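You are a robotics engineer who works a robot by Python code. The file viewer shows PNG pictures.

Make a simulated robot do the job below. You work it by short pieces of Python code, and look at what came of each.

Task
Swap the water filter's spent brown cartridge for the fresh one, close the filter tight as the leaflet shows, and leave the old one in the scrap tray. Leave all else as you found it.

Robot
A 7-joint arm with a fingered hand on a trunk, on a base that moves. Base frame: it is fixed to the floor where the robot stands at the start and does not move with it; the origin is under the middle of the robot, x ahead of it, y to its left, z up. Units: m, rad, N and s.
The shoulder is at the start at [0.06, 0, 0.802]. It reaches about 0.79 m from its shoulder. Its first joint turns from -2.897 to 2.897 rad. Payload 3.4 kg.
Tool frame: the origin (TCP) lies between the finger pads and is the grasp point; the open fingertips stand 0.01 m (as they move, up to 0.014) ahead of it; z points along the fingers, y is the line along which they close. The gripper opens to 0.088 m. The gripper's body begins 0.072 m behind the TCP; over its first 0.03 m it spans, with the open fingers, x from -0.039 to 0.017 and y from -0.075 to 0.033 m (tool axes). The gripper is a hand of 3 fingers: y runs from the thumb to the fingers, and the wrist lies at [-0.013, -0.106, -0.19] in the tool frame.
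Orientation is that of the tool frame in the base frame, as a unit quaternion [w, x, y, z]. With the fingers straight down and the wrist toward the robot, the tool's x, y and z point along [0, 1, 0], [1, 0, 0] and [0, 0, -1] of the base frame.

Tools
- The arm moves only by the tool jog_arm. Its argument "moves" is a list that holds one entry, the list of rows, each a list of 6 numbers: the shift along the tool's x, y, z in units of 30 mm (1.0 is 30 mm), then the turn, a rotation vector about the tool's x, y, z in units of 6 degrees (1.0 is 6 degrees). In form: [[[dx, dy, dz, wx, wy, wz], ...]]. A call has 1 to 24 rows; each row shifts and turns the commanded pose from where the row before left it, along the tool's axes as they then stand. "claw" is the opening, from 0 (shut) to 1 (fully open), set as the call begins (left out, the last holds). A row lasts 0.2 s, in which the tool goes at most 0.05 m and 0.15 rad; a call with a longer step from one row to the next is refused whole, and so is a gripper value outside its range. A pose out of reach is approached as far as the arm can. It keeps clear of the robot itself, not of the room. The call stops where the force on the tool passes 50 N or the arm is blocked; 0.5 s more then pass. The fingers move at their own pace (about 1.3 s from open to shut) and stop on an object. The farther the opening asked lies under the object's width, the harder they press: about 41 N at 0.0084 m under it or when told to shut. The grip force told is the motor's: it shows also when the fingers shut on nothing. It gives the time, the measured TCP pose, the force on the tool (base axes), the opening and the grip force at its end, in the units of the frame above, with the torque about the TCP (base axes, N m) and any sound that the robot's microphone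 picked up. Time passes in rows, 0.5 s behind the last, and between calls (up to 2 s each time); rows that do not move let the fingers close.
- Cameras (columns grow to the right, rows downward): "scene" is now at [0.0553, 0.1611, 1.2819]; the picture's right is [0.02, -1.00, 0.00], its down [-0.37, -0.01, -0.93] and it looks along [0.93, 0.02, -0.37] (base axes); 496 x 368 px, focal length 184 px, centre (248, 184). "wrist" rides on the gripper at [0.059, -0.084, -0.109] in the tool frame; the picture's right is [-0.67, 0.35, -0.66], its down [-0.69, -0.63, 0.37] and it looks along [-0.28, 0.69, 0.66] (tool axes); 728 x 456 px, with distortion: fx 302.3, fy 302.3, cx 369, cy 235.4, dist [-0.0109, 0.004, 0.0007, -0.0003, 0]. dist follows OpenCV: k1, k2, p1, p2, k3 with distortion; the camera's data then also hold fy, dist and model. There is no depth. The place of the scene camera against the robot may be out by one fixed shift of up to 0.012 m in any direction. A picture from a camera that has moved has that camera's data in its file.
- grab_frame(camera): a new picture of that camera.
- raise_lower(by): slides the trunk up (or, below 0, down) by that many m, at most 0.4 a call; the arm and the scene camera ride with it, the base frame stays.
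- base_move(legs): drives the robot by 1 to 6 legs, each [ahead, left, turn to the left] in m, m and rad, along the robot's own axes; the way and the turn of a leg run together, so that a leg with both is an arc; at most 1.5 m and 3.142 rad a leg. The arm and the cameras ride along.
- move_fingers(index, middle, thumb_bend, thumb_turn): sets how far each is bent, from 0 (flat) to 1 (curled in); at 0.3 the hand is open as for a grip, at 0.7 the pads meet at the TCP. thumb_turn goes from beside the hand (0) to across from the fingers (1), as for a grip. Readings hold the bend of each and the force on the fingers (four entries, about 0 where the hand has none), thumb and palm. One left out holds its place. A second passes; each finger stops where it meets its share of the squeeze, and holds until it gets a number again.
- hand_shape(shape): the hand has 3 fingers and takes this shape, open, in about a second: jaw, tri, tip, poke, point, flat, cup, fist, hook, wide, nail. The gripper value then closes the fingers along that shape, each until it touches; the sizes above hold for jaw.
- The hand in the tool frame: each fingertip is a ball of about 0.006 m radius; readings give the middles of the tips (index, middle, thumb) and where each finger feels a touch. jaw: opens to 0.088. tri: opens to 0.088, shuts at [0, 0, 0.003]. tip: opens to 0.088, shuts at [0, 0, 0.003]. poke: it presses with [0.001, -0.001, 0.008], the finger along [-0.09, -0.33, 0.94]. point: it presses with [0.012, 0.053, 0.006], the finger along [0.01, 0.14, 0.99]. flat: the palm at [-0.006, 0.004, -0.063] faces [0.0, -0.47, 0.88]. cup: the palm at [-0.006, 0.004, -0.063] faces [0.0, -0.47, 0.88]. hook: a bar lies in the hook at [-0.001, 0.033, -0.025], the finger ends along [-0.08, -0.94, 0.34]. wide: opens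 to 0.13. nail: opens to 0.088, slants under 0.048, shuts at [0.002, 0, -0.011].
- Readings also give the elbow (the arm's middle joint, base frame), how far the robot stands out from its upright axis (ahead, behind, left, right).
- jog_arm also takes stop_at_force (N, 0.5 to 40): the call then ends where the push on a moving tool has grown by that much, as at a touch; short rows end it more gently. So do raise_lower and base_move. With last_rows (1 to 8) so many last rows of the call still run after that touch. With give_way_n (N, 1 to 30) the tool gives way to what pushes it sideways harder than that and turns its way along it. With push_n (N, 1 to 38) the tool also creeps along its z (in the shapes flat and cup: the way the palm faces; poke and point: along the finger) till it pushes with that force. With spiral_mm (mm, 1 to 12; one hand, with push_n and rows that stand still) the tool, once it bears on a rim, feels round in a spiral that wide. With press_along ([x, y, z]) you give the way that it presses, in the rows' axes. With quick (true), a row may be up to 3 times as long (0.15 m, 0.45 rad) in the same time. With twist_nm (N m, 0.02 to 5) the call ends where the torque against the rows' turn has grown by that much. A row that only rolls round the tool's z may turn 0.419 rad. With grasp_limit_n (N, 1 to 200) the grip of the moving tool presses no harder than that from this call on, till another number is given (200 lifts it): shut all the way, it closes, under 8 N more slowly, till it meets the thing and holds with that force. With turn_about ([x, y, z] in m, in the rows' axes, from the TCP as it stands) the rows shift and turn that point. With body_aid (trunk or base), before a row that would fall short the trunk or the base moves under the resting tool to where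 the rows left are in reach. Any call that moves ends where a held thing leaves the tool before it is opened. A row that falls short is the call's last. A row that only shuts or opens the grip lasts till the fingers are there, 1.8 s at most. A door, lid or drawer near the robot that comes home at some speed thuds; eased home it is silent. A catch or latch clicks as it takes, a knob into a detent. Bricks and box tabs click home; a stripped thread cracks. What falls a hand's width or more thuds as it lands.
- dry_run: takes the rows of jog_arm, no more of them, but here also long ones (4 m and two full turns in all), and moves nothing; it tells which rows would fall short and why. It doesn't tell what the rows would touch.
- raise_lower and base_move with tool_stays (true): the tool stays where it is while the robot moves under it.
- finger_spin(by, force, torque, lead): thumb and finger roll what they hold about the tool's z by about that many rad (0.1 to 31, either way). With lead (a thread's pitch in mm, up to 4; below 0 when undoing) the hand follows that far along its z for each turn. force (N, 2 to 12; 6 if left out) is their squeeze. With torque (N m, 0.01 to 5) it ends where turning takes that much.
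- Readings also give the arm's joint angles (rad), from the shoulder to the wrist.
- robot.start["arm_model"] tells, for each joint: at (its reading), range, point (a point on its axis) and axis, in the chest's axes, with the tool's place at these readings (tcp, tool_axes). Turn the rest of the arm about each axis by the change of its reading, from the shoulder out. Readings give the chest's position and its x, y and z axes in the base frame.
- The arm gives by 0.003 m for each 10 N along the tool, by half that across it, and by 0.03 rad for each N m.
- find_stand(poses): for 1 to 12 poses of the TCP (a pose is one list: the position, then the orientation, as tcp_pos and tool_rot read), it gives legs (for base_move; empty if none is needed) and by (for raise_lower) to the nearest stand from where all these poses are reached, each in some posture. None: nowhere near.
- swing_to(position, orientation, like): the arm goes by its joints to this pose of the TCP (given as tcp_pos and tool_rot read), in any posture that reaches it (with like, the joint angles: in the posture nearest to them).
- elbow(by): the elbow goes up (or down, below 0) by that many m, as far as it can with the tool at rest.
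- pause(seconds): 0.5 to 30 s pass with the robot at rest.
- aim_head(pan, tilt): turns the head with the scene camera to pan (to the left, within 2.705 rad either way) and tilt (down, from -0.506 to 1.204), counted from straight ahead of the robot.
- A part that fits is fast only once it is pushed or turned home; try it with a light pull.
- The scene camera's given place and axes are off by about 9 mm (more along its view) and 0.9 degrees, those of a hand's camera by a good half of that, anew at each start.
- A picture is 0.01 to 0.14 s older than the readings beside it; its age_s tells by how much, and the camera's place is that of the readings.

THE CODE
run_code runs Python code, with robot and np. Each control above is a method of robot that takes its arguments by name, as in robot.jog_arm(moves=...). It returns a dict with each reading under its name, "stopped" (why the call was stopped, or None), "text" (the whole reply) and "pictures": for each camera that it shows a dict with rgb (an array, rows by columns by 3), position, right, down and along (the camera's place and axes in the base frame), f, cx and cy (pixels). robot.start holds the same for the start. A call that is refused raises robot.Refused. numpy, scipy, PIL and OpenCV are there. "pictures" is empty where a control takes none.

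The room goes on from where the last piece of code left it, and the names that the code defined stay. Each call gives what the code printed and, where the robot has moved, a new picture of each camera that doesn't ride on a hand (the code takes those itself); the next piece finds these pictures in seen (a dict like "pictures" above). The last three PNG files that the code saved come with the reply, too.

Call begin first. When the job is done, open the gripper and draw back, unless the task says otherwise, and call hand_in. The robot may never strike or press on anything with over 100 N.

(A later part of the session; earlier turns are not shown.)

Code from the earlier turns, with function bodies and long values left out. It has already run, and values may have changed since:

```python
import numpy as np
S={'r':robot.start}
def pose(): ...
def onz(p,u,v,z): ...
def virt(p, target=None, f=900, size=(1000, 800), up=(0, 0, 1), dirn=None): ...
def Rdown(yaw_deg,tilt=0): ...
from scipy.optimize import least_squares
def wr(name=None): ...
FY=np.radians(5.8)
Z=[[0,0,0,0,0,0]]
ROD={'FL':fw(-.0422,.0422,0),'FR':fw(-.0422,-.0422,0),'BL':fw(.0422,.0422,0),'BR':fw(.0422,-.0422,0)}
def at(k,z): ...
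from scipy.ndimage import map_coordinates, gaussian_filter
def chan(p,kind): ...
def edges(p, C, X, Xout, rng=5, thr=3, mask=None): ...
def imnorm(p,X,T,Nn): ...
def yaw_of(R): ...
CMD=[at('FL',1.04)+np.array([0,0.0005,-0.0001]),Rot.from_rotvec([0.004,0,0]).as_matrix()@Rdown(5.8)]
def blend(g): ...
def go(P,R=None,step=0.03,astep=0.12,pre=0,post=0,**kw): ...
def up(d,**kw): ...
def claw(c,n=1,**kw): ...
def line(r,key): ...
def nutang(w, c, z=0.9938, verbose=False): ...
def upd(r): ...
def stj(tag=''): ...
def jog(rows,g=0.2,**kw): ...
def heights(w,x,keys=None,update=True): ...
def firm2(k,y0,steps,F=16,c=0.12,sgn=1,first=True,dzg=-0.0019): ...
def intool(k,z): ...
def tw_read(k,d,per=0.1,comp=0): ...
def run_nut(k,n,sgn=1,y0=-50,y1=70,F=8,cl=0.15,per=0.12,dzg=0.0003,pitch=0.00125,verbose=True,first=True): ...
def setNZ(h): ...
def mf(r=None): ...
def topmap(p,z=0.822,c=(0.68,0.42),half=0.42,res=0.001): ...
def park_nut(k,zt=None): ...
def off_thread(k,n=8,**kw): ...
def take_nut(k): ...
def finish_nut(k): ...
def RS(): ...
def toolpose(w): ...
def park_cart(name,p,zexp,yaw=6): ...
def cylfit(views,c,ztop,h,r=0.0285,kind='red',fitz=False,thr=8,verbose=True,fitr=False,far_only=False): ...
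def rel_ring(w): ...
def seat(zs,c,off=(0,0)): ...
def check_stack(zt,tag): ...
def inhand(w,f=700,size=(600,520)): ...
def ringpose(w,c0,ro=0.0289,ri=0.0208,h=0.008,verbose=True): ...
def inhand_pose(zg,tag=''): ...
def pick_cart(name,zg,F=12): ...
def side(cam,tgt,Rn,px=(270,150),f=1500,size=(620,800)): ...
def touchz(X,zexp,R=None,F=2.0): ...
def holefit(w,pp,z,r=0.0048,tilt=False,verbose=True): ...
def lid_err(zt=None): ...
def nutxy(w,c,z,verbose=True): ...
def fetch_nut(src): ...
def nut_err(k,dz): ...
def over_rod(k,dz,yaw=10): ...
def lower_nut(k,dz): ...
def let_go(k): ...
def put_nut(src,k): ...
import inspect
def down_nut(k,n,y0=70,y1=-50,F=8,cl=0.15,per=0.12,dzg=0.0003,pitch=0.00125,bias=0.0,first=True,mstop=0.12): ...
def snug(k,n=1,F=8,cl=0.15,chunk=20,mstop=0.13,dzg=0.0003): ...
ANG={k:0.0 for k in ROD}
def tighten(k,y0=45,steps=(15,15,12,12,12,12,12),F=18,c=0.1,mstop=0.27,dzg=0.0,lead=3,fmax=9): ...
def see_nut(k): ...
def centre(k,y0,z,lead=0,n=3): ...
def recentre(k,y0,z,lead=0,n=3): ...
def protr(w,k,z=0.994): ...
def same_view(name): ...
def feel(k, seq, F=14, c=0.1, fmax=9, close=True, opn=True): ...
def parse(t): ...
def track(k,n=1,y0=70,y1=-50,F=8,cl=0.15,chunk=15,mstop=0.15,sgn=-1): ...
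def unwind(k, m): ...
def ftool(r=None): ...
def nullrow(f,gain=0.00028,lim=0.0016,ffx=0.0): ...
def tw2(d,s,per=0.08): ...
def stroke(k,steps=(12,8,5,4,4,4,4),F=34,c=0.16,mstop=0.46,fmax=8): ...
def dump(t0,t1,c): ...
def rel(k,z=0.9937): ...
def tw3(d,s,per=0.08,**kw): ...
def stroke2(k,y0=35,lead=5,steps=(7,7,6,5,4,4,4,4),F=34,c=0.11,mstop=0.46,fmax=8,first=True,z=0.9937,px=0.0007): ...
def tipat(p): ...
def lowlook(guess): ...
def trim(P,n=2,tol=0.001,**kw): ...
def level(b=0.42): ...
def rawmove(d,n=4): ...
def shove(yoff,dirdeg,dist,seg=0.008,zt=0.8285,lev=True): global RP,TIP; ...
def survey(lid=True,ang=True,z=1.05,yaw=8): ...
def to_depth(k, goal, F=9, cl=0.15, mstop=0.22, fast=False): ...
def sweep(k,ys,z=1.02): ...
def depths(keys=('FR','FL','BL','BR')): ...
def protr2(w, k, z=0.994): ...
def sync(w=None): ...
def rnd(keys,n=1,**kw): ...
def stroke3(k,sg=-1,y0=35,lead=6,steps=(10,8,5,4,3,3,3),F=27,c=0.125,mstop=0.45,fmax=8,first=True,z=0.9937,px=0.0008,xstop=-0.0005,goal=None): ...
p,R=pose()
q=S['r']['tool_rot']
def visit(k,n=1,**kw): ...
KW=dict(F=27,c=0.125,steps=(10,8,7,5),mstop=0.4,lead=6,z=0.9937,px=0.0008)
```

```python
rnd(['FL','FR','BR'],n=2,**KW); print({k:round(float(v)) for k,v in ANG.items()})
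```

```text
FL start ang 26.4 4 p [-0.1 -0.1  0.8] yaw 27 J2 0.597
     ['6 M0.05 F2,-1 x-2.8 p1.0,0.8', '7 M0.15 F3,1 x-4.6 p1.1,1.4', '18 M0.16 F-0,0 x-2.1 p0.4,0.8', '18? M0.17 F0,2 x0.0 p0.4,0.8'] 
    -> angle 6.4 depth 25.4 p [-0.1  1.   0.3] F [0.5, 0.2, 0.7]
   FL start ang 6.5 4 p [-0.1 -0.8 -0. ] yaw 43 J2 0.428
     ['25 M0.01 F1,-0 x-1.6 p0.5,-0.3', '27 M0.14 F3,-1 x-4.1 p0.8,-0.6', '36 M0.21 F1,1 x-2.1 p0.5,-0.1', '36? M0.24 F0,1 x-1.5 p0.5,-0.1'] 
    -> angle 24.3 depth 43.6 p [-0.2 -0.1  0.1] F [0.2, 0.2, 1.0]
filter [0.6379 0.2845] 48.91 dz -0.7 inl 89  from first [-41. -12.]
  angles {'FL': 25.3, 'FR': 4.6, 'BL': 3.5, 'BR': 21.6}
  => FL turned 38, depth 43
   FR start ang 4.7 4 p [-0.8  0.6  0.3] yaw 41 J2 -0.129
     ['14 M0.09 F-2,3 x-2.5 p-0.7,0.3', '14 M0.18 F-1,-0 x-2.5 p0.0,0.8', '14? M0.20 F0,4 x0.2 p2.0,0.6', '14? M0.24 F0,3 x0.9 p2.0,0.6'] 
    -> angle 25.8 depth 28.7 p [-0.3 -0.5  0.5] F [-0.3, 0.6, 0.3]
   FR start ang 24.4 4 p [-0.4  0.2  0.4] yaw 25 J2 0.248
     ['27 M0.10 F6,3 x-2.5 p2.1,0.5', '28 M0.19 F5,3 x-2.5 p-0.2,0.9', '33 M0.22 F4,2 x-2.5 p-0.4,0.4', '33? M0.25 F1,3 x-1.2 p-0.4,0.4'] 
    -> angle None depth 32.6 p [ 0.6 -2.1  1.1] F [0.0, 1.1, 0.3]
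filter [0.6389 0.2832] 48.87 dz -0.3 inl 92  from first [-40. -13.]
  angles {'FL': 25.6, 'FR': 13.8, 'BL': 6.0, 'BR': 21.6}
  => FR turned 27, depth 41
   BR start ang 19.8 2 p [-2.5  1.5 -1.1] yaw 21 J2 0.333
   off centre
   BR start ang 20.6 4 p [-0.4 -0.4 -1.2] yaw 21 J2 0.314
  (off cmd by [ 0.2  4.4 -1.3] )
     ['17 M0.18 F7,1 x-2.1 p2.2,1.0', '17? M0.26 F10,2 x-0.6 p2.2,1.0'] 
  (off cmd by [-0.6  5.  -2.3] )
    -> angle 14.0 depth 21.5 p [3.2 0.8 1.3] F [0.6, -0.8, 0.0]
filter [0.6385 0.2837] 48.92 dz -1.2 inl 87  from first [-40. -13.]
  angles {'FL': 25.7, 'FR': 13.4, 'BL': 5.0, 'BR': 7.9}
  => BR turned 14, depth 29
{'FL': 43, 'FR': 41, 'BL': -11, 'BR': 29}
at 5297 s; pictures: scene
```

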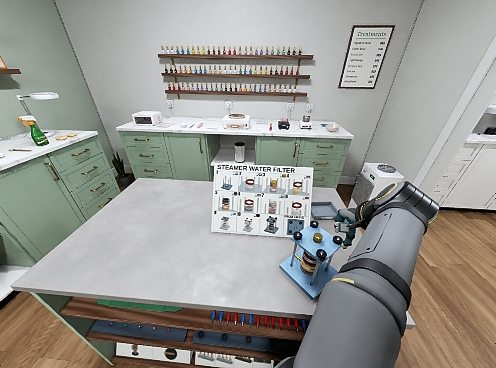

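```python
from scipy.ndimage import label
_GR=np.hypot(*np.mgrid[-200:200,-200:200])
def rodxy(w,c,z=0.994):
    cam=w['position']; c=np.array(c[:2])
    for it in range(2):
        va=np.arctan2(c[1]-cam[1],c[0]-cam[0]); e1=np.array([np.cos(va),np.sin(va)])
        v=virt(w,at(c,z+0.002),f=3000,size=(400,400)); g=gaussian_filter(v['rgb'].astype(float).mean(2),2)
        bg=np.percentile(g[_GR<170],25); thr=bg+38
        lab,n=label(g>thr); best=None
        for j in range(1,n+1):
            m=lab==j; A=m.sum()
            if 9000<A<40000:
                ys,xs=np.nonzero(m); d=np.hypot(xs.mean()-200,ys.mean()-200)
                if xs.min()>0 and xs.max()<399 and ys.max()<399 and (best is None or d<best[0]): best=(d,m,xs,ys)
        if best is None: return None
        _,m,xs,ys=best; rows=m[int(ys.mean())-25:int(ys.mean())+5]; u0=np.mean([(np.nonzero(r)[0].min()+np.nonzero(r)[0].max())/2 for r in rows])
        vb=np.mean([np.nonzero(m[:,j])[0].max() for j in range(int(u0)-8,int(u0)+8)])
        c=onz(v,u0,vb,z)[:2]+0.0042*e1
    return c
def angfit(w,c,z=0.994):
    C=chan(w,'dark'); cam=w['position']; va=np.arctan2(c[1]-cam[1],c[0]-cam[0])
    th=va+np.radians(np.arange(-180,180,2.)); far=np.cos(th-va)>0; keep=np.abs(np.cos(th-va))>0.3; th=th[keep]; far=far[keep]
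    zz=np.where(far,z,z-0.008); d=np.c_[np.cos(th),np.sin(th),0*th]
    X=at(c,0)+0.0139*d+np.c_[0*th,0*th,zz]; n=imnorm(w,X,np.c_[-np.sin(th),np.cos(th),0*th],d)
    ok,u=edges(w,C,X,n,3.5,thr=10); ii=u-2.5*n; ok&=-map_coordinates(C,[ii[:,1],ii[:,0]],order=1)<110
    if ok.sum()<30: return None,0
    P=np.array([onz(w,*uv,zi) for uv,zi in zip(u[ok],zz[ok])]); fo=far[ok]
    def f(y):
        q=P[:,:2]-c-y[3:5]; r=np.hypot(*q.T); t=(np.arctan2(q[:,1],q[:,0])-y[0])%(np.pi/5)-np.pi/10
        return np.r_[(r*np.cos(t)-np.where(fo,y[1],y[2]))*1000,y[3:5]*1500]
    s=min((least_squares(f,[a0,0.0136,0.0136,0,0],loss='cauchy',f_scale=0.15,x_scale=[.1,.001,.001,.001,.001]) for a0 in np.radians([0,9,18,27])),key=lambda s:s.cost)
    return np.degrees(s.x[0]-FY)%36,int((np.abs(s.fun)<0.2).sum())
for k in ['BR','FR','FL','BL']:
    go(at(k,1.025),Rdown(30),step=0.025,claw=0.45); go(at(k,1.003),step=0.01,post=1)
    w=wr(); c=rodxy(w,ROD[k]); a=nutang(w,ROD[k],0.994); up(0.022,step=0.012)
    print(k,'rod',None if c is None else ((c-ROD[k][:2])*1000).round(1),'outline',a,'angfit',None if c is None else angfit(w,c))
```

```text
BR rod [-1.3  0.2] outline (np.float64(5.5), 49, 0.08, array([-0.9, -0. ])) angfit (np.float64(6.631522025900033), 118)
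FR rod [-2.1  0.1] outline (np.float64(15.0), 37, 0.06, array([-1.7,  0.1])) angfit (np.float64(13.894654220934424), 122)
FL rod [-2.   0.6] outline (np.float64(25.2), 71, 0.07, array([-1.3,  0.7])) angfit (np.float64(25.078783193930107), 108)
BL rod [-2.5  0.3] outline (np.float64(6.4), 60, 0.04, array([-1.9,  0.4])) angfit (np.float64(7.656977555962115), 104)
at 5311 s; pictures: scene
```

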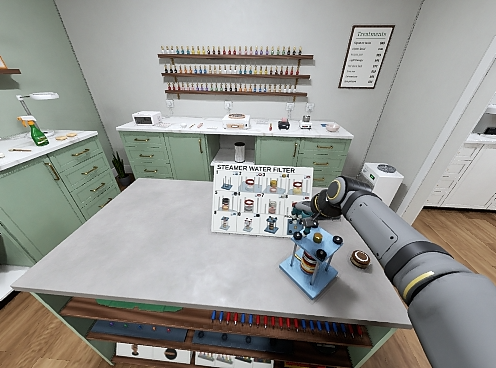

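```python
def rel(k,z=0.9937):
    w=wr(); P,R=toolpose(w)
    try: c=rodxy(w,ROD[k])
    except Exception: c=None
    if c is None or np.linalg.norm(c-ROD[k][:2])>0.006: c=ROD[k][:2]; a=None
    else:
        e1=c-w['position'][:2]; c=c+0.0005*e1/np.linalg.norm(e1)
        try: a,n=angfit(w,c)
        except Exception: a,n=None,0
        a=round(float(a),1) if a is not None and n>=55 else None
    return R.T@(P-at(c,z)),a,yaw_of(R)
w,x=survey()
rnd(['BR','BL'],n=2,**KW); print({k:round(float(v)) for k,v in ANG.items()})
```

```text
filter [0.6376 0.2836] 48.76 dz -0.9 inl 94  from first [-41. -13.]
  angles {'FL': 25.7, 'FR': 14.3, 'BL': 5.0, 'BR': 7.3}
   BR start ang 7.8 4 p [-0.9  0.6  0.1] yaw 44 J2 0.415
     ['30 M0.05 F-2,1 x-3.8 p-1.1,0.4', '31 M0.20 F-3,2 x-6.6 p-0.4,0.1', '35 M0.22 F-4,1 x-0.7 p1.5,-1.0', '35? M0.24 F-4,4 x-0.4 p1.5,-1.0'] 
    -> angle 32.0 depth 40.4 p [ 1.1  0.3 -1. ] F [0.7, -0.7, 0.4]
   BR start ang 32.0 4 p [-0.2  0.7  0.4] yaw 33 J2 0.353
     ['40 M0.06 F-2,1 x-3.9 p-1.4,2.0', '40 M0.19 F-4,0 x-5.4 p-0.2,1.1', '47 M0.25 F-6,2 x-5.3 p-0.8,1.3', '47? M0.04 F1,16 x10.4 p-0.8,1.3'] stopped in row 2: the held thing left the tool; the commanded pose is now the measured one
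    slipped; lifted [0.2, 0.3, 0.2]
filter [0.6386 0.2842] 49.37 dz -0.4 inl 90  from first [-40. -12.]
  angles {'FL': 25.7, 'FR': 14.4, 'BL': 2.6, 'BR': 23.3}
  => BR turned 20, depth 49
{'FL': 43, 'FR': 41, 'BL': -11, 'BR': 49}
at 5346 s; pictures: scene
```

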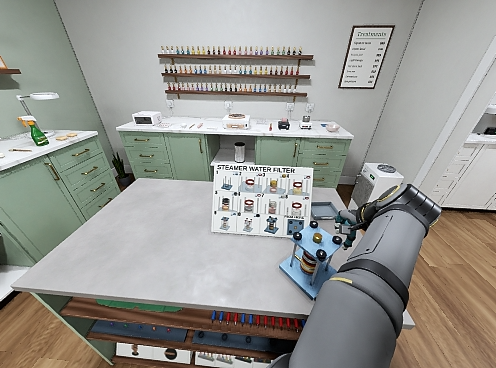

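```python
src=inspect.getsource(stroke3)
src=src.replace("s=np.clip(-0.4*(p-[-sg*(px if i else px/2),0,0]),-0.0008,0.0008)*[1,0.5,0.4]",
 "f=ftool(); s=np.array([np.clip(0.00025*(f[0]+sg*1.0),-0.001,0.0008)-sg*0.0004*(i==0),np.clip(0.0002*f[1],-0.0007,0.0007),np.clip(-0.2*p[2],-0.0004,0.0004)])")
src=src.replace("or (i>=2 and tx>0.0007)","or (i>=2 and tx>0.0007) or (i>=1 and f[0]<-4.5)")
SRC3=src; exec(src)
rnd(['BL','FR'],n=2,**KW); print({k:round(float(v)) for k,v in ANG.items()})
```

```text
BL start ang 6.6 4 p [-0.3 -0.4 -1. ] yaw 44 J2 0.127
     ['-12 M0.13 F1,0 x-4.7 p0.6,0.5', '-12? M0.11 F-5,2 x-2.5 p0.6,0.5'] 
    -> angle 5.1 depth -9.9 p [-1.4 -0.2  0.1] F [-0.6, 0.1, 0.2]
   BL start ang 5.0 4 p [-0.1 -0.7 -0.4] yaw 42 J2 0.194
     ['-12 M0.12 F2,2 x-3.2 p1.3,0.2', '-10 M0.28 F4,-0 x-5.4 p1.3,0.3', '1 M0.28 F0,-1 x-2.9 p0.9,0.4', '1? M0.31 F-3,1 x0.6 p0.9,0.4'] 
    -> angle 19.3 depth 11.8 p [1.3 0.6 0.2] F [-0.1, 0.1, 0.3]
filter [0.6388 0.2845] 49.36 dz -0.7 inl 88  from first [-40. -12.]
  angles {'FL': 25.6, 'FR': 12.8, 'BL': 20.9, 'BR': 24.2}
  => BL turned 18, depth 6
   FR start ang 14.9 4 p [-0.4  0.6  0.4] yaw 53 J2 -0.239
     ['42 M0.15 F2,1 x-4.2 p0.9,0.8', '42 M0.15 F-3,1 x-4.2 p-0.7,0.3', '46 M0.24 F-4,-0 x-1.8 p-2.2,0.7', '46? M0.24 F-5,-0 x-1.8 p-2.2,0.7'] 
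    -> angle 3.7 depth 51.8 p [-2.8  1.   0.4] F [0.0, 0.3, 1.0]
   FR start ang 2.7 4 p [0.2 0.4 0.1] yaw 40 J2 -0.066
  (off cmd by [ 0.   4.  -0.6] )
     ['51 M0.16 F2,0 x-4.3 p1.8,-0.6', '52 M0.22 F3,2 x-0.9 p3.2,0.4', '52? M0.28 F6,1 x0.8 p3.2,0.4'] 
  (off cmd by [-0.3  3.9 -0.7] )
    -> angle 31.7 depth 58.9 p [4.2 1.3 0.3] F [0.4, 0.6, 0.1]
filter [0.6381 0.2839] 49.44 dz -1.0 inl 92  from first [-41. -13.]
  angles {'FL': 25.8, 'FR': 31.6, 'BL': 19.4, 'BR': 23.3}
  => FR turned 17, depth 58
{'FL': 43, 'FR': 58, 'BL': 6, 'BR': 49}
at 5409 s; pictures: scene
```

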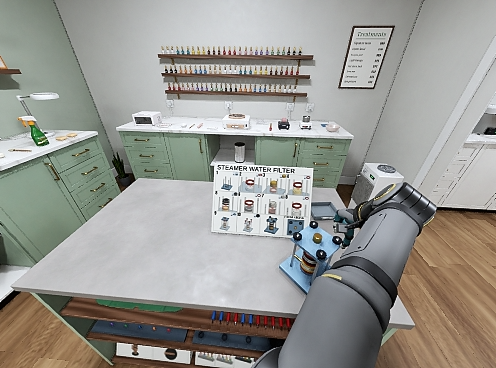

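```python
Y0={'FL':35,'BR':35,'BL':25,'FR':22}
rnd(['FL','BR','BL','FR'],n=2,**KW); print({k:round(float(v)) for k,v in ANG.items()})
```

```text
FL start ang 25.4 4 p [ 0.7 -0.8 -0.1] yaw 27 J2 0.599
     ['42 M0.03 F2,2 x-1.9 p1.3,-0.5', '43 M0.12 F3,-0 x-4.2 p1.3,0.2', '48 M0.21 F1,1 x-4.2 p1.6,0.1', '48? M0.26 F-0,3 x-0.6 p1.6,0.1'] 
    -> angle 10.9 depth 57.5 p [ 0.8 -1.5 -0.4] F [0.3, -1.1, -0.3]
   FL start ang 11.6 4 p [ 1.5 -0.8 -1.4] yaw 49 J2 0.367
     ['57 M0.10 F6,2 x-3.7 p3.6,0.1', '58 M0.18 F7,1 x-5.6 p4.2,-0.1'] 
    -> angle 10.3 depth 58.9 p [ 5.   0.5 -1. ] F [0.5, 0.3, -0.4]
filter [0.6384 0.285 ] 49.41 dz -0.8 inl 87  from first [-40. -12.]
  angles {'FL': 11.0, 'FR': 32.9, 'BL': 19.6, 'BR': 23.5}
  => FL turned 15, depth 58
   BR start ang 23.2 4 p [-0.5 -0.7 -0.4] yaw 24 J2 0.36
     ['49 M0.07 F-1,1 x-4.2 p-1.1,0.8', '50 M0.19 F-1,1 x-4.2 p-1.8,0.1', '55 M0.26 F-4,0 x-3.6 p-2.3,-0.3', '55? M0.31 F-3,0 x0.4 p-2.3,-0.3'] 
    -> angle 4.7 depth 67.1 p [-3.1 -0.3 -0.6] F [0.6, 0.8, 0.1]
   BR start ang 4.5 4 p [-0.1  0.4 -0. ] yaw 42 J2 0.379
     ['67 M0.23 F3,1 x-2.7 p1.5,-1.2', '68 M0.21 F-2,4 x-2.7 p-1.4,-1.1', '71 M0.27 F-4,2 x-2.7 p-2.4,-0.9', '71? M0.28 F-3,1 x-1.2 p-2.4,-0.9'] 
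    -> angle 29.2 depth 78.4 p [-2.   0.3 -0.5] F [-0.8, 0.2, -0.6]
filter [0.6384 0.2851] 49.5 dz -1.6 inl 87  from first [-40. -12.]
  angles {'FL': 10.9, 'FR': 32.0, 'BL': 20.0, 'BR': 29.3}
  => BR turned 30, depth 79
   BL start ang 18.9 4 p [0.1 0.5 0.7] yaw 21 J2 0.469
     ['6 M0.12 F2,1 x-3.6 p0.4,0.6', '8 M0.26 F4,0 x-4.1 p0.7,0.5', '16 M0.31 F2,0 x-3.5 p0.1,0.5', '16? M0.35 F-1,-2 x-1.6 p0.1,0.5'] 
    -> angle 35.7 depth 25.6 p [0.2 0.4 0.1] F [-0.3, -0.6, -0.6]
   BL start ang 34.2 4 p [ 0.3 -1.1 -0.1] yaw 36 J2 0.309
     ['24 M0.08 F0,0 x-3.1 p1.5,0.0', '25 M0.19 F1,1 x-5.2 p1.2,0.5', '25 M0.36 F2,2 x-5.2 p1.3,0.8', '25? M0.23 F-11,0 x-2.7 p1.3,0.8'] 
    -> angle 30.0 depth 29.8 p [-0.8  0.7  0.4] F [-0.7, 0.2, -0.4]
filter [0.638  0.2838] 49.35 dz -1.6 inl 95  from first [-41. -13.]
  angles {'FL': 10.7, 'FR': 31.2, 'BL': 29.7, 'BR': 28.7}
  => BL turned 26, depth 33
   FR start ang 31.7 4 p [-0.1  0.   0.6] yaw 33 J2 0.03
     ['58 M0.19 F2,2 x-3.7 p1.4,-0.1', '58 M0.19 F-3,2 x-3.0 p-0.7,-0.4', '58 M0.26 F-2,2 x-0.5 p-0.4,0.3', '58? M0.26 F-0,0 x-0.5 p-0.4,0.3'] 
    -> angle 27.4 depth 62.1 p [-0.6  0.  -0.3] F [-0.1, -0.1, -0.1]
   FR start ang 28.2 4 p [ 0.7 -0.9 -0.6] yaw 30 J2 0.091
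     ['62 M0.20 F3,2 x-3.1 p1.4,-0.3', '63 M0.18 F-3,4 x-3.1 p-0.4,-0.5', '63? M0.25 F-5,1 x-4.9 p-0.4,-0.5'] 
    -> angle 24.4 depth 65.9 p [-0.6  1.   0. ] F [0.4, -1.0, -0.6]
filter [0.6387 0.2838] 49.4 dz -0.3 inl 89  from first [-40. -13.]
  angles {'FL': 10.3, 'FR': 22.5, 'BL': 31.0, 'BR': 28.4}
  => FR turned 9, depth 66
{'FL': 58, 'FR': 66, 'BL': 33, 'BR': 79}
at 5534 s; pictures: scene
```

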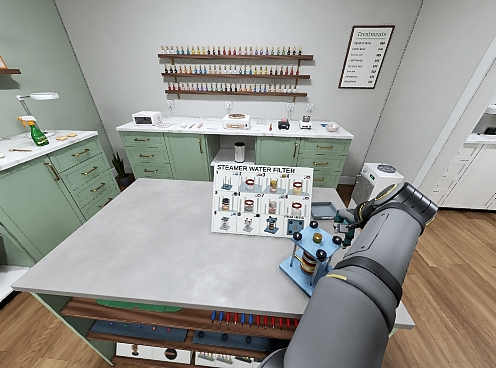

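```python
KW=dict(F=29,c=0.12,steps=(10,8,6,4,3),mstop=0.45,lead=6,z=0.9936,px=0.0008)
Y0={'FL':25,'BR':35,'BL':25,'FR':12}
rnd(['FL','FR','BR','BL'],n=2,**KW); print({k:round(float(v)) for k,v in ANG.items()})
```

```text
FL start ang 11.2 4 p [-0.   0.5  0.2] yaw 12 J2 0.7
     ['58 M0.04 F2,1 x-2.4 p0.2,1.1', '59 M0.11 F3,0 x-3.6 p1.1,0.2', '59 M0.24 F2,1 x-5.5 p1.6,0.5', '72 M0.30 F0,3 x-0.8 p0.7,0.1', '72? M0.28 F-1,1 x2.7 p0.7,0.1'] 
    -> angle 27.4 depth 77.7 p [-0.1  0.9 -0.4] F [-0.3, 0.3, 0.5]
   FL start ang 25.9 4 p [-0.1  1.2  1.5] yaw 27 J2 0.581
     ['78 M0.10 F-2,2 x-2.9 p-1.7,3.0', '78 M0.15 F1,1 x-5.0 p-1.5,2.7', '80 M0.29 F-1,0 x-1.1 p-0.8,1.0', '80? M0.31 F-1,-2 x-0.3 p-0.8,1.0'] 
    -> angle 15.0 depth 88.5 p [-1.3  2.2  0.9] F [0.1, -0.7, -0.8]
filter [0.638  0.2841] 49.42 dz -1.1 inl 91  from first [-41. -13.]
  angles {'FL': 14.6, 'FR': 25.1, 'BL': 31.1, 'BR': 29.4}
  => FL turned 32, depth 90
   FR start ang 24.8 4 p [ 0.5 -0.5 -1.4] yaw 26 J2 0.223
     ['66 M0.22 F4,-0 x-3.8 p1.1,-0.3', '71 M0.28 F1,2 x-3.8 p1.2,-0.0', '71? M0.00 F3,6 x9.8 p1.2,-0.0'] stopped in row 2: the held thing left the tool; the commanded pose is now the measured one
    slipped; lifted [0.3, 0.4, -0.7]
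filter [0.638  0.2747] 42.12 dz -1.0 inl 88 MOVED from first [-41. -22.]
  angles {'FL': 13.8, 'FR': 12.4, 'BL': 30.9, 'BR': 29.7}
  => FR turned 13, depth 79
{'FL': 90, 'FR': 79, 'BL': 33, 'BR': 79}
at 5586 s; pictures: scene
```

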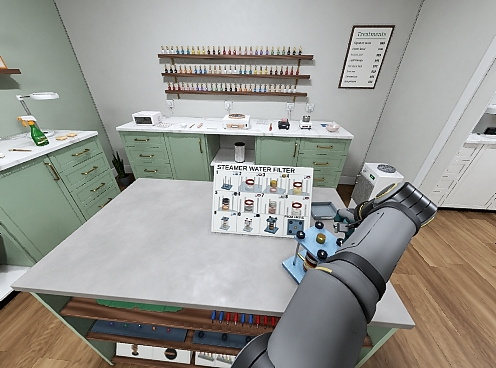

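```python
go(at('BL',1.04),Rdown(10),post=2); sync(); w,x=survey()
rnd(['BR','BL'],n=2,**KW); print({k:round(float(v)) for k,v in ANG.items()})
```

```text
filter [0.6382 0.2752] 42.13 dz -0.6 inl 90  from first [-41. -21.]
  angles {'FL': 14.6, 'FR': 14.2, 'BL': 31.9, 'BR': 29.5}
   BR start ang 29.8 4 p [-0.5  0.4 -0.1] yaw 24 J2 0.3
     ['78 M0.17 F1,1 x-3.7 p0.8,1.0', '79 M0.17 F-3,1 x-4.2 p-1.0,-0.5', '79 M0.27 F-4,2 x-4.4 p-2.2,0.3', '79? M0.26 F-5,-0 x-4.4 p-2.2,0.3'] 
    -> angle 27.8 depth 80.9 p [-1.2  1.3  0.1] F [0.2, 0.0, -0.5]
   BR start ang 27.8 4 p [-0.2  0.7  0.1] yaw 22 J2 0.272
     ['80 M0.21 F1,1 x-4.4 p1.2,-0.4', '81 M0.23 F-3,3 x-2.3 p-1.5,-0.6', '82 M0.29 F-3,0 x-2.3 p-3.2,-0.2', '89 M0.33 F-4,-1 x-1.2 p-4.3,-0.7'] 
    -> angle 20.2 depth 88.4 p [-2.5  1.  -1.3] F [-0.5, 0.3, -0.8]
filter [0.6378 0.275 ] 42.08 dz -1.1 inl 89  from first [-41. -22.]
  angles {'FL': 14.4, 'FR': 13.4, 'BL': 31.7, 'BR': 22.3}
  => BR turned 7, depth 86
   BL start ang 29.4 4 p [ 0.  -0.  -0.8] yaw 23 J2 0.361
  (off cmd by [-0.3 -6.1 -0.2] )
     ['31 M0.06 F3,1 x-3.1 p0.7,-0.3', '33 M0.18 F2,1 x-4.6 p1.2,-0.0', '34 M0.38 F2,2 x-4.6 p1.5,-0.4', '34? M0.27 F-10,1 x-0.9 p1.5,-0.4'] 
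    -> angle 30.0 depth 32.1 p [-2.2  0.8 -1. ] F [-0.1, 0.2, -0.4]
   BL start ang 29.6 4 p [ 0.6 -0.4  0. ] yaw 24 J2 0.387
     ['31 M0.11 F2,-2 x-2.9 p1.3,0.6', '32 M0.20 F3,1 x-5.0 p2.6,-0.1', '32 M0.37 F3,0 x-5.0 p2.6,-0.1', '32? M0.50 F2,2 x-6.7 p2.6,-0.1'] 
    -> angle None depth 31.6 p [ 0.7 -2.5 -0.9] F [0.8, -0.4, 0.5]
filter [0.6323 0.275 ] 45.37 dz -1.4 inl 89 MOVED from first [-46. -22.]
  angles {'FL': 14.9, 'FR': 13.2, 'BL': 19.5, 'BR': 21.1}
  sync [0.7 3.  1.1]
  => BL turned 12, depth 45
{'FL': 90, 'FR': 79, 'BL': 45, 'BR': 86}
at 5654 s; pictures: scene
```

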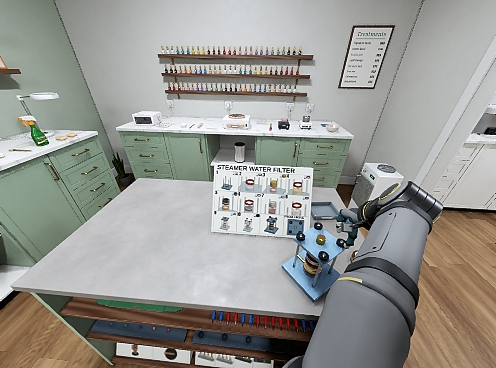

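```python
src=SRC3.replace("""    r=jog(Z,g=0,claw=0.45)
""","""    if sg<0 and m>0.33 and t[2][0]<0.001:
        o=[]; r=tw3(9,[0,0,0],per=0.14)
        for j in range(7):
            t=r['fingertips']; m=r['moment'][2]; o.append('M%.2f x%.1f'%(m,t[2][0]*1000))
            if m<0.22 or r['stopped'] or t[2][0]>0.005: break
            r=tw3(3,[0,0,0]) if t[2][0]<0.0012 else jog(Z,g=0)
        print('     bleed',o)
    r=jog(Z,g=0,claw=0.45)
""")
SRC4=src; exec(src)
KW=dict(F=29,c=0.12,steps=(10,8,6,3,3,3),mstop=0.39,lead=6,z=0.9936,px=0.0008)
ANG['BL']=8
rnd(['BL'],n=2,**KW); print({k:round(float(v)) for k,v in ANG.items()})
```

```text
BL start ang 18.0 4 p [-0.4 -0.5 -0. ] yaw 15 J2 0.459
     ['7 M0.12 F1,1 x-3.2 p1.2,-0.4', '8 M0.29 F3,3 x-5.4 p1.5,0.2', '17 M0.28 F-0,2 x-2.3 p0.4,0.3', '17? M0.32 F-1,2 x0.6 p0.4,0.3'] 
    -> angle 33.6 depth 28.4 p [-0.5  1.1 -0.1] F [0.7, -1.0, -0.4]
   BL start ang 32.7 4 p [0.4 0.1 0.6] yaw 30 J2 0.298
     ['27 M0.10 F2,2 x-2.3 p1.2,0.0', '29 M0.21 F3,-0 x-3.8 p1.7,0.1', '32 M0.34 F3,1 x-3.8 p1.7,-0.3', '32? M0.48 F-0,1 x-4.4 p1.7,-0.3'] 
  (off cmd by [ 3.4  2.9 -1.2] )
     bleed ['M0.40 x0.4', 'M-0.01 x14.9']
    -> angle None depth 32.5 p [2.8 0.6 0. ] F [-0.5, -0.2, -0.5]
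filter [0.6171 0.2834] 59.67 dz -0.1 inl 81 MOVED from first [-62. -13.]
  angles {'FL': 15.1, 'FR': 11.5, 'BL': 31.2, 'BR': 25.0}
  => BL turned 24, depth 32
{'FL': 90, 'FR': 79, 'BL': 32, 'BR': 86}
at 5689 s; pictures: scene
```

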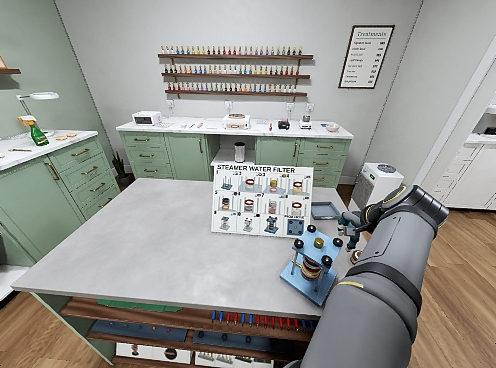

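```python
exec(SRC3)
go(at('BL',1.04),Rdown(10),post=2); sync(); w,x=survey()
KW=dict(F=29,c=0.12,steps=(10,8,5,3,3,3),mstop=0.37,lead=6,z=0.9936,px=0.0008)
Y0={'FL':25,'BR':30,'BL':25,'FR':15}
rnd(['FR','FL'],n=2,**KW); print({k:round(float(v)) for k,v in ANG.items()})
```

```text
filter [0.6173 0.2835] 59.39 dz 0.0 inl 89  from first [-62. -13.]
  angles {'FL': 14.6, 'FR': 12.3, 'BL': 30.3, 'BR': 22.4}
   FR start ang 13.4 4 p [ 0.8 -0.  -0.3] yaw 25 J2 0.218
     ['79 M0.13 F2,1 x-3.0 p1.6,-0.0', '81 M0.21 F-2,-1 x-2.0 p-1.8,0.7', '81 M0.27 F-4,1 x-2.8 p-2.3,-0.2', '84 M0.30 F-4,1 x-1.8 p-3.1,-0.2', '84? M0.31 F-3,-1 x-0.3 p-3.1,-0.2'] 
    -> angle 3.6 depth 89.0 p [-3.2  0.1 -1. ] F [-0.2, 0.5, -0.1]
   FR start ang 4.1 4 p [ 0.1 -1.3 -1. ] yaw 16 J2 0.321
     ['89 M0.14 F2,1 x-4.0 p1.3,-0.4', '90 M0.16 F-4,-1 x-3.4 p-1.2,-0.2', '90 M0.27 F-4,-0 x-3.4 p-2.4,-0.2', '90? M0.33 F-6,-1 x-2.4 p-2.4,-0.2'] 
    -> angle 34.0 depth 95.1 p [-3.6 -0.1 -0.6] F [0.1, 0.0, 0.6]
filter [0.617  0.2823] 59.59 dz 0.0 inl 89  from first [-62. -14.]
  angles {'FL': 14.5, 'FR': 35.4, 'BL': 29.0, 'BR': 21.5}
  => FR turned 13, depth 92
   FL start ang 14.9 4 p [-0.   0.1  0.6] yaw 27 J2 0.66
     ['88 M0.06 F-1,2 x-3.9 p-0.8,1.0', '90 M0.21 F0,1 x-0.8 p-1.5,0.7', '89 M0.29 F0,-0 x-2.1 p-1.2,0.4', '93 M0.29 F1,1 x-2.1 p-1.5,0.3', '97 M0.35 F-1,1 x-0.6 p-2.1,-0.2', '97? M0.34 F-0,-2 x1.4 p-2.1,-0.2'] 
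    -> angle 3.7 depth 100.8 p [-2.8  2.1 -0.8] F [-0.3, -0.4, -0.2]
   FL start ang 4.2 4 p [-0.5 -0.3 -0.8] yaw 16 J2 0.784
  (off cmd by [-1.  -5.4  0.8] )
     ['101 M0.14 F0,-1 x-2.3 p-2.0,-0.3', '101 M0.22 F-2,1 x-3.9 p-2.5,-0.8', '103 M0.33 F-3,1 x-4.3 p-2.6,-1.1', '103? M0.18 F-11,-0 x0.1 p-2.6,-1.1'] 
    -> angle 3.4 depth 101.6 p [-7.3  0.3  0.9] F [0.2, -0.1, 0.5]
filter [0.6173 0.2828] 59.49 dz -0.8 inl 83  from first [-62. -14.]
  angles {'FL': 3.9, 'FR': 34.4, 'BL': 29.8, 'BR': 21.2}
  => FL turned 11, depth 100
{'FL': 100, 'FR': 92, 'BL': 32, 'BR': 86}
at 5759 s; pictures: scene
```

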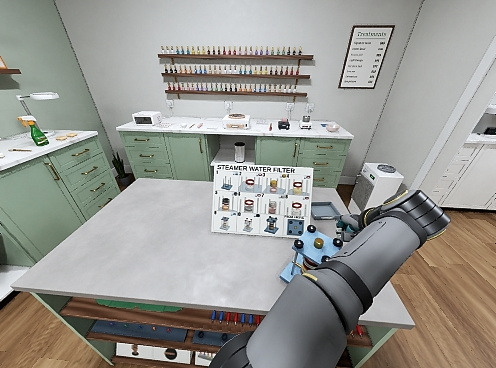

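```python
src=SRC3.replace("np.clip(0.00025*(f[0]+sg*1.0),-0.001,0.0008)","np.clip(0.0002*(f[0]+sg*1.0),-0.0003,0.0007)").replace("tw3(sg*d,np.clip(-0.65*p,-0.003,0.003))","tw3(sg*d,np.clip(-0.65*(p-[-sg*0.0005,0,0]),-0.003,0.003))").replace("abs(p[0])>0.0016 or abs(p[2])>0.002","abs(p[0]+sg*0.0005)>0.0012 or abs(p[2])>0.0015")
SRC5=src; exec(src)
KW=dict(F=32,c=0.11,steps=(11,8,5,3,3,3),mstop=0.39,lead=9,z=0.9936,px=0.0008)
rnd(['BR','FR'],n=2,**KW); print({k:round(float(v)) for k,v in ANG.items()})
```

```text
BR start ang 20.5 4 p [ 0.3 -0.6 -1.2] yaw 35 J2 0.265
  (off cmd by [5.  1.5 0.7] )
     ['85 M0.21 F2,-1 x-3.5 p1.6,-1.0', '86 M0.31 F3,1 x-5.0 p2.2,-1.2', '86? M-0.03 F1,19 x11.5 p2.2,-1.2'] 
  STOP stopped in row 1: the held thing left the tool; the commanded pose is now the measured one [0.6783, 0.3042, 0.9948] [9.1, 9.4, -0.7]
    slipped; lifted [-0.1, 0.2, -0.7]
  (off cmd by [ 1.  -3.8  2.7] )
  (off cmd by [-2.8 -1.1 -3.2] )
filter [0.6174 0.2834] 59.44 dz -0.0 inl 90  from first [-61. -13.]
  angles {'FL': 4.2, 'FR': 34.4, 'BL': 30.9, 'BR': 14.0}
  sync [-1.7 -1.8 -2.5]
  => BR turned 7, depth 93
{'FL': 100, 'FR': 92, 'BL': 32, 'BR': 93}
at 5781 s; pictures: scene
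```

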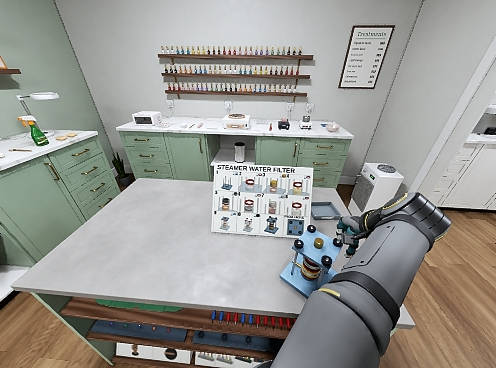

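```python
src=SRC5.replace("abs(p[2])>0.0015","p[2]>0.0012 or p[2]<-0.0008").replace("p-[-sg*0.0005,0,0]","p-[-sg*0.0002,0,0]").replace("p[0]+sg*0.0005","p[0]+sg*0.0002")
SRC6=src; exec(src)
go(at('BL',1.04),Rdown(10),post=2); sync(); w,x=survey()
KW=dict(F=32,c=0.11,steps=(10,8,5,3,3,3),mstop=0.39,lead=7,z=0.9930,px=0.0008)
rnd(['FR','FL'],n=2,**KW); print({k:round(float(v)) for k,v in ANG.items()})
```

```text
filter [0.6182 0.2838] 59.48 dz -0.8 inl 89  from first [-61. -13.]
  angles {'FL': 4.1, 'FR': 34.3, 'BL': 30.3, 'BR': 16.1}
   FR start ang 34.4 4 p [ 0.2 -0.2  0.3] yaw 11 J2 0.375
  (off cmd by [ 2.3 -3.1 -2.2] )
     ['93 M0.17 F4,1 x-4.6 p1.1,0.6', '92 M0.20 F-3,-0 x-3.2 p-1.5,0.7', '92? M0.28 F-6,0 x-4.4 p-1.5,0.7'] 
    -> angle 31.3 depth 95.2 p [-1.5 -0.3  0.6] F [0.0, -1.1, -0.4]
   FR start ang 31.3 4 p [ 0.4 -1.2 -0.8] yaw 8 J2 0.412
   off centre
filter [0.6176 0.2842] 59.37 dz -0.5 inl 85  from first [-61. -12.]
  angles {'FL': 4.2, 'FR': 31.5, 'BL': 30.7, 'BR': 16.1}
  => FR turned 3, depth 95
   FL start ang 4.3 4 p [-0.  -0.5  0.1] yaw 17 J2 0.756
     ['100 M0.09 F-3,2 x-3.6 p-1.4,-0.2', '100 M0.23 F-2,2 x-5.3 p-0.9,-0.0', '102 M0.35 F-4,1 x-4.1 p-1.9,-0.1', '102? M0.36 F-3,2 x4.0 p-1.9,-0.1'] 
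    -> angle 31.9 depth 108.6 p [-1.5  0.2  0.3] F [0.7, -0.4, 0.0]
   FL start ang 31.4 4 p [-0.3  0.   0. ] yaw 8 J2 0.853
     ['108 M0.12 F-3,1 x-3.1 p-0.6,0.0', '109 M0.22 F-2,2 x-4.3 p-0.8,0.4', '109 M0.32 F-0,1 x-1.7 p-0.2,0.8', '109 M0.38 F-0,-1 x-1.9 p-0.8,0.6', '109? M0.36 F-0,1 x0.2 p-0.8,0.6'] 
    -> angle 26.4 depth 113.7 p [-0.5 -0.4 -0.7] F [0.4, 0.7, -0.1]
filter [0.6168 0.2836] 59.37 dz -0.8 inl 83  from first [-62. -13.]
  angles {'FL': 26.4, 'FR': 32.8, 'BL': 30.1, 'BR': 14.3}
  => FL turned 14, depth 114
{'FL': 114, 'FR': 95, 'BL': 32, 'BR': 93}
at 5842 s; pictures: scene
```

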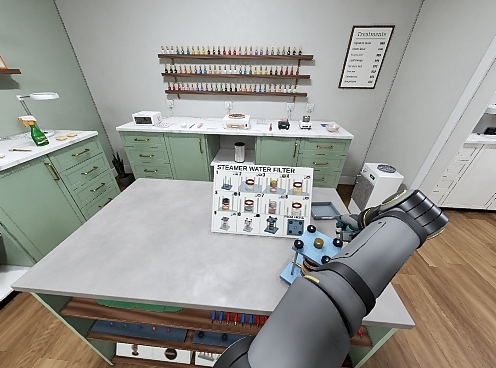

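```python
OFF={'FL':0.0006,'FR':0.0009,'BR':0.0002,'BL':0.0002}
src=SRC6.replace("p-[-sg*0.0002,0,0]","p-[OFF[k],0,0]").replace("p[0]+sg*0.0002","p[0]-OFF[k]").replace("p[2]<-0.0008","p[2]<-0.001")
SRC7=src; exec(src)
rnd(['FR','BR','FL'],n=2,**KW); print({k:round(float(v)) for k,v in ANG.items()})
```

```text
FR start ang 30.8 4 p [ 1.8 -1.  -0.2] yaw 7 J2 0.524
     ['94 M0.11 F3,-0 x-3.8 p2.2,0.5', '95 M0.25 F5,1 x-2.5 p3.4,0.9', '95? M0.28 F5,-1 x-0.7 p4.4,0.8'] 
    -> angle 30.9 depth 94.8 p [ 4.  -0.2  0. ] F [-0.6, 0.7, -0.6]
   FR start ang 29.7 4 p [ 1.6 -1.5 -0.2] yaw 6 J2 0.539
     ['95 M0.15 F2,-2 x-4.2 p1.9,0.4', '94 M0.21 F5,0 x-0.8 p4.1,-0.0'] 
    -> angle 29.2 depth 95.3 p [ 3.3 -1.4  0.1] F [-0.6, -0.5, -0.4]
filter [0.6176 0.2833] 59.46 dz -0.9 inl 88  from first [-61. -13.]
  angles {'FL': 26.0, 'FR': 31.0, 'BL': 30.3, 'BR': 13.9}
  => FR turned 2, depth 97
   BR start ang 13.8 4 p [ 0.5 -0.   0.9] yaw 26 J2 0.171
     ['94 M0.14 F4,2 x-2.6 p1.8,0.0', '92 M0.18 F3,1 x-2.7 p3.8,0.1', '95 M0.27 F6,2 x-1.8 p4.0,-0.0'] 
    -> angle None depth 94.5 p [ 4.9 -1.8  0.2] F [-0.6, 0.0, -0.1]
   BR start ang 13.8 0 p [ 0.4 -0.9  0.1] yaw 26 J2 0.127
  (off cmd by [-0.6  6.1  0.6] )
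     [] 
  STOP stopped in row 4: the held thing left the tool; the commanded pose is now the measured one [0.6727, 0.3015, 1.0054] [0.2, -0.3, 2.5]
    slipped; lifted [-0.7, -0.4, -0.2]
filter [0.6255 0.2834] 52.43 dz -0.9 inl 100 MOVED from first [-53. -13.]
  angles {'FL': 25.9, 'FR': 30.4, 'BL': 31.8, 'BR': 15.1}
  => BR turned -1, depth 92
{'FL': 114, 'FR': 97, 'BL': 32, 'BR': 92}
at 5901 s; pictures: scene
```

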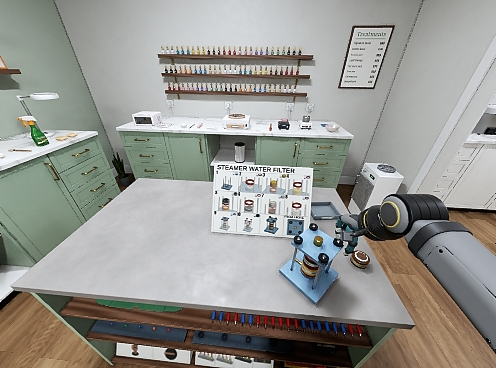

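```python
src=SRC7.replace("    if abs(p[0]-OFF[k])","    if len(As)<3: print('   nut not seen'); S['slip']=True; return 0\n    if abs(p[0]-OFF[k])")
SRC8=src; exec(src); OFF={'FL':0.0005,'FR':0.0002,'BR':0.0,'BL':0.0002}
def goodposture():
    J=S['r']['joint angles']
    if J[1]>0.3 and J[0]<-1.0 and J[2]<-1.7: return
    go([0.54,0.25,1.19],Rdown(0),post=1); p,R=pose()
    upd(robot.swing_to(position=[float(a) for a in p],orientation=[float(a) for a in S['r']['tool_rot']],like=[-1.7,0.55,-2.3,1.7,0.7,1.4,-0.6])); blend(1); jog(Z*2); sync(); go(at('BL',1.05),Rdown(10),post=2); sync(); survey()
stj('now'); goodposture()
a0=S['A']['BL']; w,x=visit('BL',1,sg=1,y0=-5,F=29,c=0.12,steps=(10,8,8,8,10,10,10,10),mstop=0.5,z=0.9933,lead=4)
print(ANG['BL'],a0,S['A']['BL'])
```

```text
now t 5900.8  p [0.5721, 0.2417, 1.0497] yaw 8.3 F  [-0.51, -0.31, -0.42] M [-0.01, -0.02, 0.01] gap 0.0401 ff [0.0, 0.1, 0.1]
      J [-0.648, -0.548, -0.635, 1.958, -0.335, 0.997, 0.04] chest [0.1731, 0.2546, 0.9495]  [2.269, -1.92]
  (off cmd by [ 2.3 -3.9  2.9] )
filter [0.6272 0.2815] 52.72 dz -1.5 inl 98 MOVED from first [-52. -15.]
  angles {'FL': 25.9, 'FR': 31.1, 'BL': 32.1, 'BR': 14.7}
   BL start ang 31.3 4 p [ 0.9  1.  -0. ] yaw -10 J2 1.012
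     ['34 M-0.03 F2,2 x2.3 p0.4,0.9', '33 M0.14 F-1,1 x3.3 p0.5,0.3', '32 M0.21 F-3,-2 x4.8 p-0.5,0.3', '25 M0.24 F-1,-2 x4.8 p-0.4,0.5', '1 M0.22 F3,-1 x-1.6 p1.8,0.6', '-14 M0.17 F3,-1 x-3.2 p2.4,0.5', '-22 M0.15 F1,2 x-2.0 p2.8,0.2', '-22? M0.14 F1,2 x-0.7 p2.8,0.2'] 
    -> angle 22.5 depth -30.9 p [1.9 0.4 1. ] F [-0.9, 0.7, -1.5]
filter [0.6266 0.2825] 52.62 dz -2.0 inl 100  from first [-52. -14.]
  angles {'FL': 26.1, 'FR': 28.7, 'BL': 23.0, 'BR': 14.9}
-30.925000000000008 32.1 23.0
at 5935 s; pictures: scene
```

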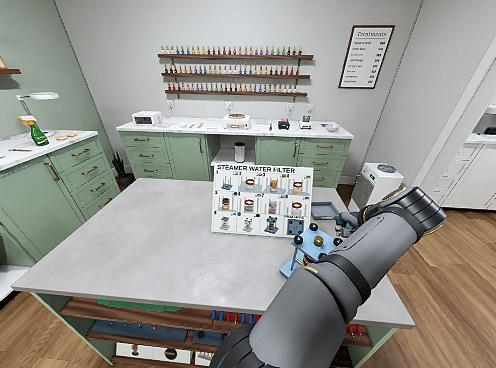

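```python
Y0={'FL':25,'BR':35,'BL':25,'FR':30}
KW2=dict(F=27,c=0.125,steps=(10,8,5,3,3,3),mstop=0.32,lead=6,z=0.9932,px=0.0008)
rnd(['FR'],n=2,**KW2); print({k:round(float(v)) for k,v in ANG.items()})
```

```text
FR start ang 29.3 4 p [ 0.2 -0.  -1.3] yaw 35 J2 -0.147
   off centre
   FR start ang 29.3 4 p [ 0.2  0.2 -0.2] yaw 34 J2 -0.192
  (off cmd by [ 2.3  3.5 -1.5] )
     ['97 M0.13 F2,3 x-2.6 p2.1,-0.7', '98 M0.24 F2,1 x-4.3 p1.8,-0.0', '98? M0.01 F4,11 x10.4 p1.8,-0.0'] 
  STOP stopped in row 1: the held thing left the tool; the commanded pose is now the measured one [0.6345, 0.2294, 0.9944] [3.8, 7.4, 1.5]
    slipped; lifted [0.3, 0.7, -0.4]
  (off cmd by [-2.5 -3.  -1.1] )
filter [0.6256 0.2752] 46.43 dz -0.5 inl 93 MOVED from first [-53. -21.]
  angles {'FL': 26.2, 'FR': 29.2, 'BL': 23.2, 'BR': 15.1}
  => FR turned -0, depth 96
{'FL': 114, 'FR': 96, 'BL': -31, 'BR': 92}
at 5960 s; pictures: scene
```

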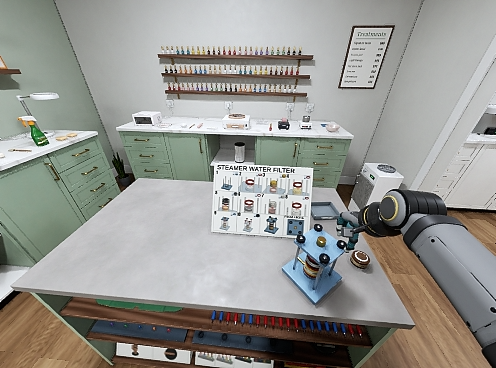

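```python
goodposture()
KW3=dict(F=29,c=0.12,steps=(10,8,7,4),mstop=0.35,lead=6,z=0.9935,px=0.0008)
rnd(['BL'],n=2,**KW3); print({k:round(float(v)) for k,v in ANG.items()})
if not S['slip']: rnd(['BL'],n=1,**KW3); print({k:round(float(v)) for k,v in ANG.items()})
```

```text
filter [0.6249 0.2745] 46.65 dz -1.3 inl 87  from first [-54. -22.]
  angles {'FL': 26.9, 'FR': 30.1, 'BL': 21.8, 'BR': 13.9}
   BL start ang 21.8 4 p [ 0.9 -1.  -1.2] yaw 21 J2 0.658
   off centre
   BL start ang 21.5 4 p [ 0.5 -0.2  0.5] yaw 20 J2 0.66
     ['-32 M0.13 F4,2 x-4.1 p1.2,0.7', '-22 M0.20 F1,1 x-2.0 p0.7,0.7', '-22? M0.10 F4,2 x3.3 p0.7,0.7'] 
    -> angle 1.1 depth -10.5 p [1.5 1.1 1.5] F [0.7, -0.7, -0.7]
filter [0.6269 0.2742] 46.65 dz -1.2 inl 88  from first [-52. -22.]
  angles {'FL': 25.7, 'FR': 31.3, 'BL': 2.0, 'BR': 14.1}
  => BL turned 20, depth -11
{'FL': 114, 'FR': 96, 'BL': -11, 'BR': 92}
   BL start ang 1.9 4 p [ 0.9 -0.6 -0.6] yaw 36 J2 0.398
     ['-12 M0.15 F2,2 x-3.4 p1.9,-0.7', '-8 M0.26 F1,1 x-3.7 p2.5,-1.2', '3 M0.26 F0,1 x-2.0 p1.2,-0.5', '3? M0.27 F1,2 x-2.0 p1.2,-0.5'] 
    -> angle 19.2 depth 7.5 p [1.1 0.4 0.7] F [-0.1, 0.3, 0.2]
filter [0.6261 0.2751] 46.53 dz -0.4 inl 91  from first [-53. -22.]
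  angles {'FL': 25.6, 'FR': 29.9, 'BL': 18.3, 'BR': 15.2}
  => BL turned 20, depth 9
{'FL': 114, 'FR': 96, 'BL': 9, 'BR': 92}
at 6012 s; pictures: scene
```

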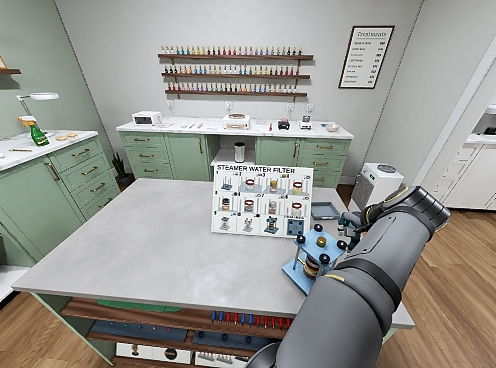

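```python
rnd(['BL'],n=1,**KW3); print({k:round(float(v)) for k,v in ANG.items()})
KW4=dict(F=29,c=0.12,steps=(10,8,5,2,2),mstop=0.35,lead=6,z=0.9935,px=0.0008)
if not S['slip']: rnd(['BL'],n=1,**KW4); print({k:round(float(v)) for k,v in ANG.items()})
if not S['slip']: rnd(['FL'],n=2,**KW); print({k:round(float(v)) for k,v in ANG.items()})
```

```text
BL start ang 18.6 4 p [-0.3  0.8 -0.5] yaw 17 J2 0.579
     ['7 M0.11 F2,2 x-3.7 p1.3,-0.2', '9 M0.25 F0,-1 x-5.7 p1.6,0.4', '18 M0.29 F-0,3 x-4.4 p1.4,-0.1', '18? M0.33 F1,1 x-1.1 p1.4,-0.1'] 
    -> angle 1.1 depth 26.0 p [0.7 1.  0.9] F [0.1, 0.5, -0.2]
filter [0.6255 0.2748] 46.63 dz -0.8 inl 90  from first [-53. -22.]
  angles {'FL': 26.4, 'FR': 30.0, 'BL': 1.6, 'BR': 15.1}
  sync [-0.   3.1  0.1]
  => BL turned 17, depth 25
{'FL': 114, 'FR': 96, 'BL': 25, 'BR': 92}
   BL start ang 0.9 4 p [-0.4  1.2  0.6] yaw 36 J2 0.3
     ['23 M0.08 F2,-1 x-3.1 p0.9,0.3', '25 M0.11 F1,1 x-5.7 p1.2,1.0', '27 M0.29 F3,0 x-5.7 p1.4,0.0', '27? M0.45 F-1,1 x-2.4 p1.4,0.0'] 
    -> angle 29.9 depth 32.2 p [ 1.2  0.6 -1.9] F [0.5, 0.3, 0.0]
filter [0.6262 0.2751] 46.58 dz -1.0 inl 86  from first [-53. -22.]
  angles {'FL': 26.6, 'FR': 30.4, 'BL': 31.1, 'BR': 14.2}
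  => BL turned 7, depth 32
{'FL': 114, 'FR': 96, 'BL': 32, 'BR': 92}
   FL start ang 26.0 4 p [ 1.1 -0.1 -1. ] yaw 25 J2 0.677
   off centre
   FL start ang 26.2 4 p [ 0.5  0.7 -0.3] yaw 25 J2 0.668
  (off cmd by [ 4.8  1.4 -2.3] )
     ['114 M0.11 F3,-1 x-4.1 p1.4,0.4', '115 M0.38 F5,0 x-6.0 p2.3,0.0', '116 M0.34 F7,-1 x-1.5 p3.4,0.8', '116? M0.00 F6,12 x11.6 p3.4,0.8'] 
  STOP stopped in row 1: the held thing left the tool; the commanded pose is now the measured one [0.5671, 0.277, 0.9924] [4.3, 1.4, -0.8]
    slipped; lifted [-3.3, 0.9, 8.2]
filter [0.613  0.2741] 53.74 dz -0.6 inl 93 MOVED from first [-66. -22.]
  angles {'FL': 24.1, 'FR': 30.9, 'BL': 28.7, 'BR': 15.3}
  => FL turned 2, depth 116
{'FL': 116, 'FR': 96, 'BL': 32, 'BR': 92}
at 6074 s; pictures: scene
```

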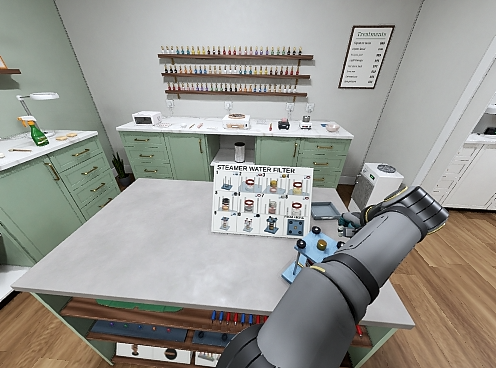

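```python
goodposture(); go(at('BL',1.04),Rdown(10),post=2); sync(); w,x=survey()
Y0['BR']=20; OFF['BR']=-0.0002
rnd(['BR'],n=2,**KW); print({k:round(float(v)) for k,v in ANG.items()})
```

```text
filter [0.6143 0.2753] 53.76 dz -1.6 inl 96  from first [-64. -21.]
  angles {'FL': 24.0, 'FR': 30.5, 'BL': 31.2, 'BR': 14.9}
   BR start ang 14.1 4 p [-1.1  0.4  0.4] yaw 21 J2 0.305
     ['92 M0.08 F-2,-1 x-2.6 p-1.6,0.5', '92 M0.19 F-3,1 x-3.0 p-1.3,-0.0', '92? M0.27 F-5,0 x-3.0 p-1.3,-0.0'] 
    -> angle 13.5 depth 92.7 p [-1.2  1.1  0.5] F [0.6, 0.2, -0.1]
   BR start ang 13.8 4 p [-0.2  0.2  1.3] yaw 21 J2 0.253
   off centre
filter [0.614  0.2746] 53.75 dz -0.8 inl 96  from first [-65. -22.]
  angles {'FL': 24.3, 'FR': 31.0, 'BL': 29.2, 'BR': 13.5}
  => BR turned 1, depth 93
{'FL': 116, 'FR': 96, 'BL': 32, 'BR': 93}
at 6101 s; pictures: scene
```

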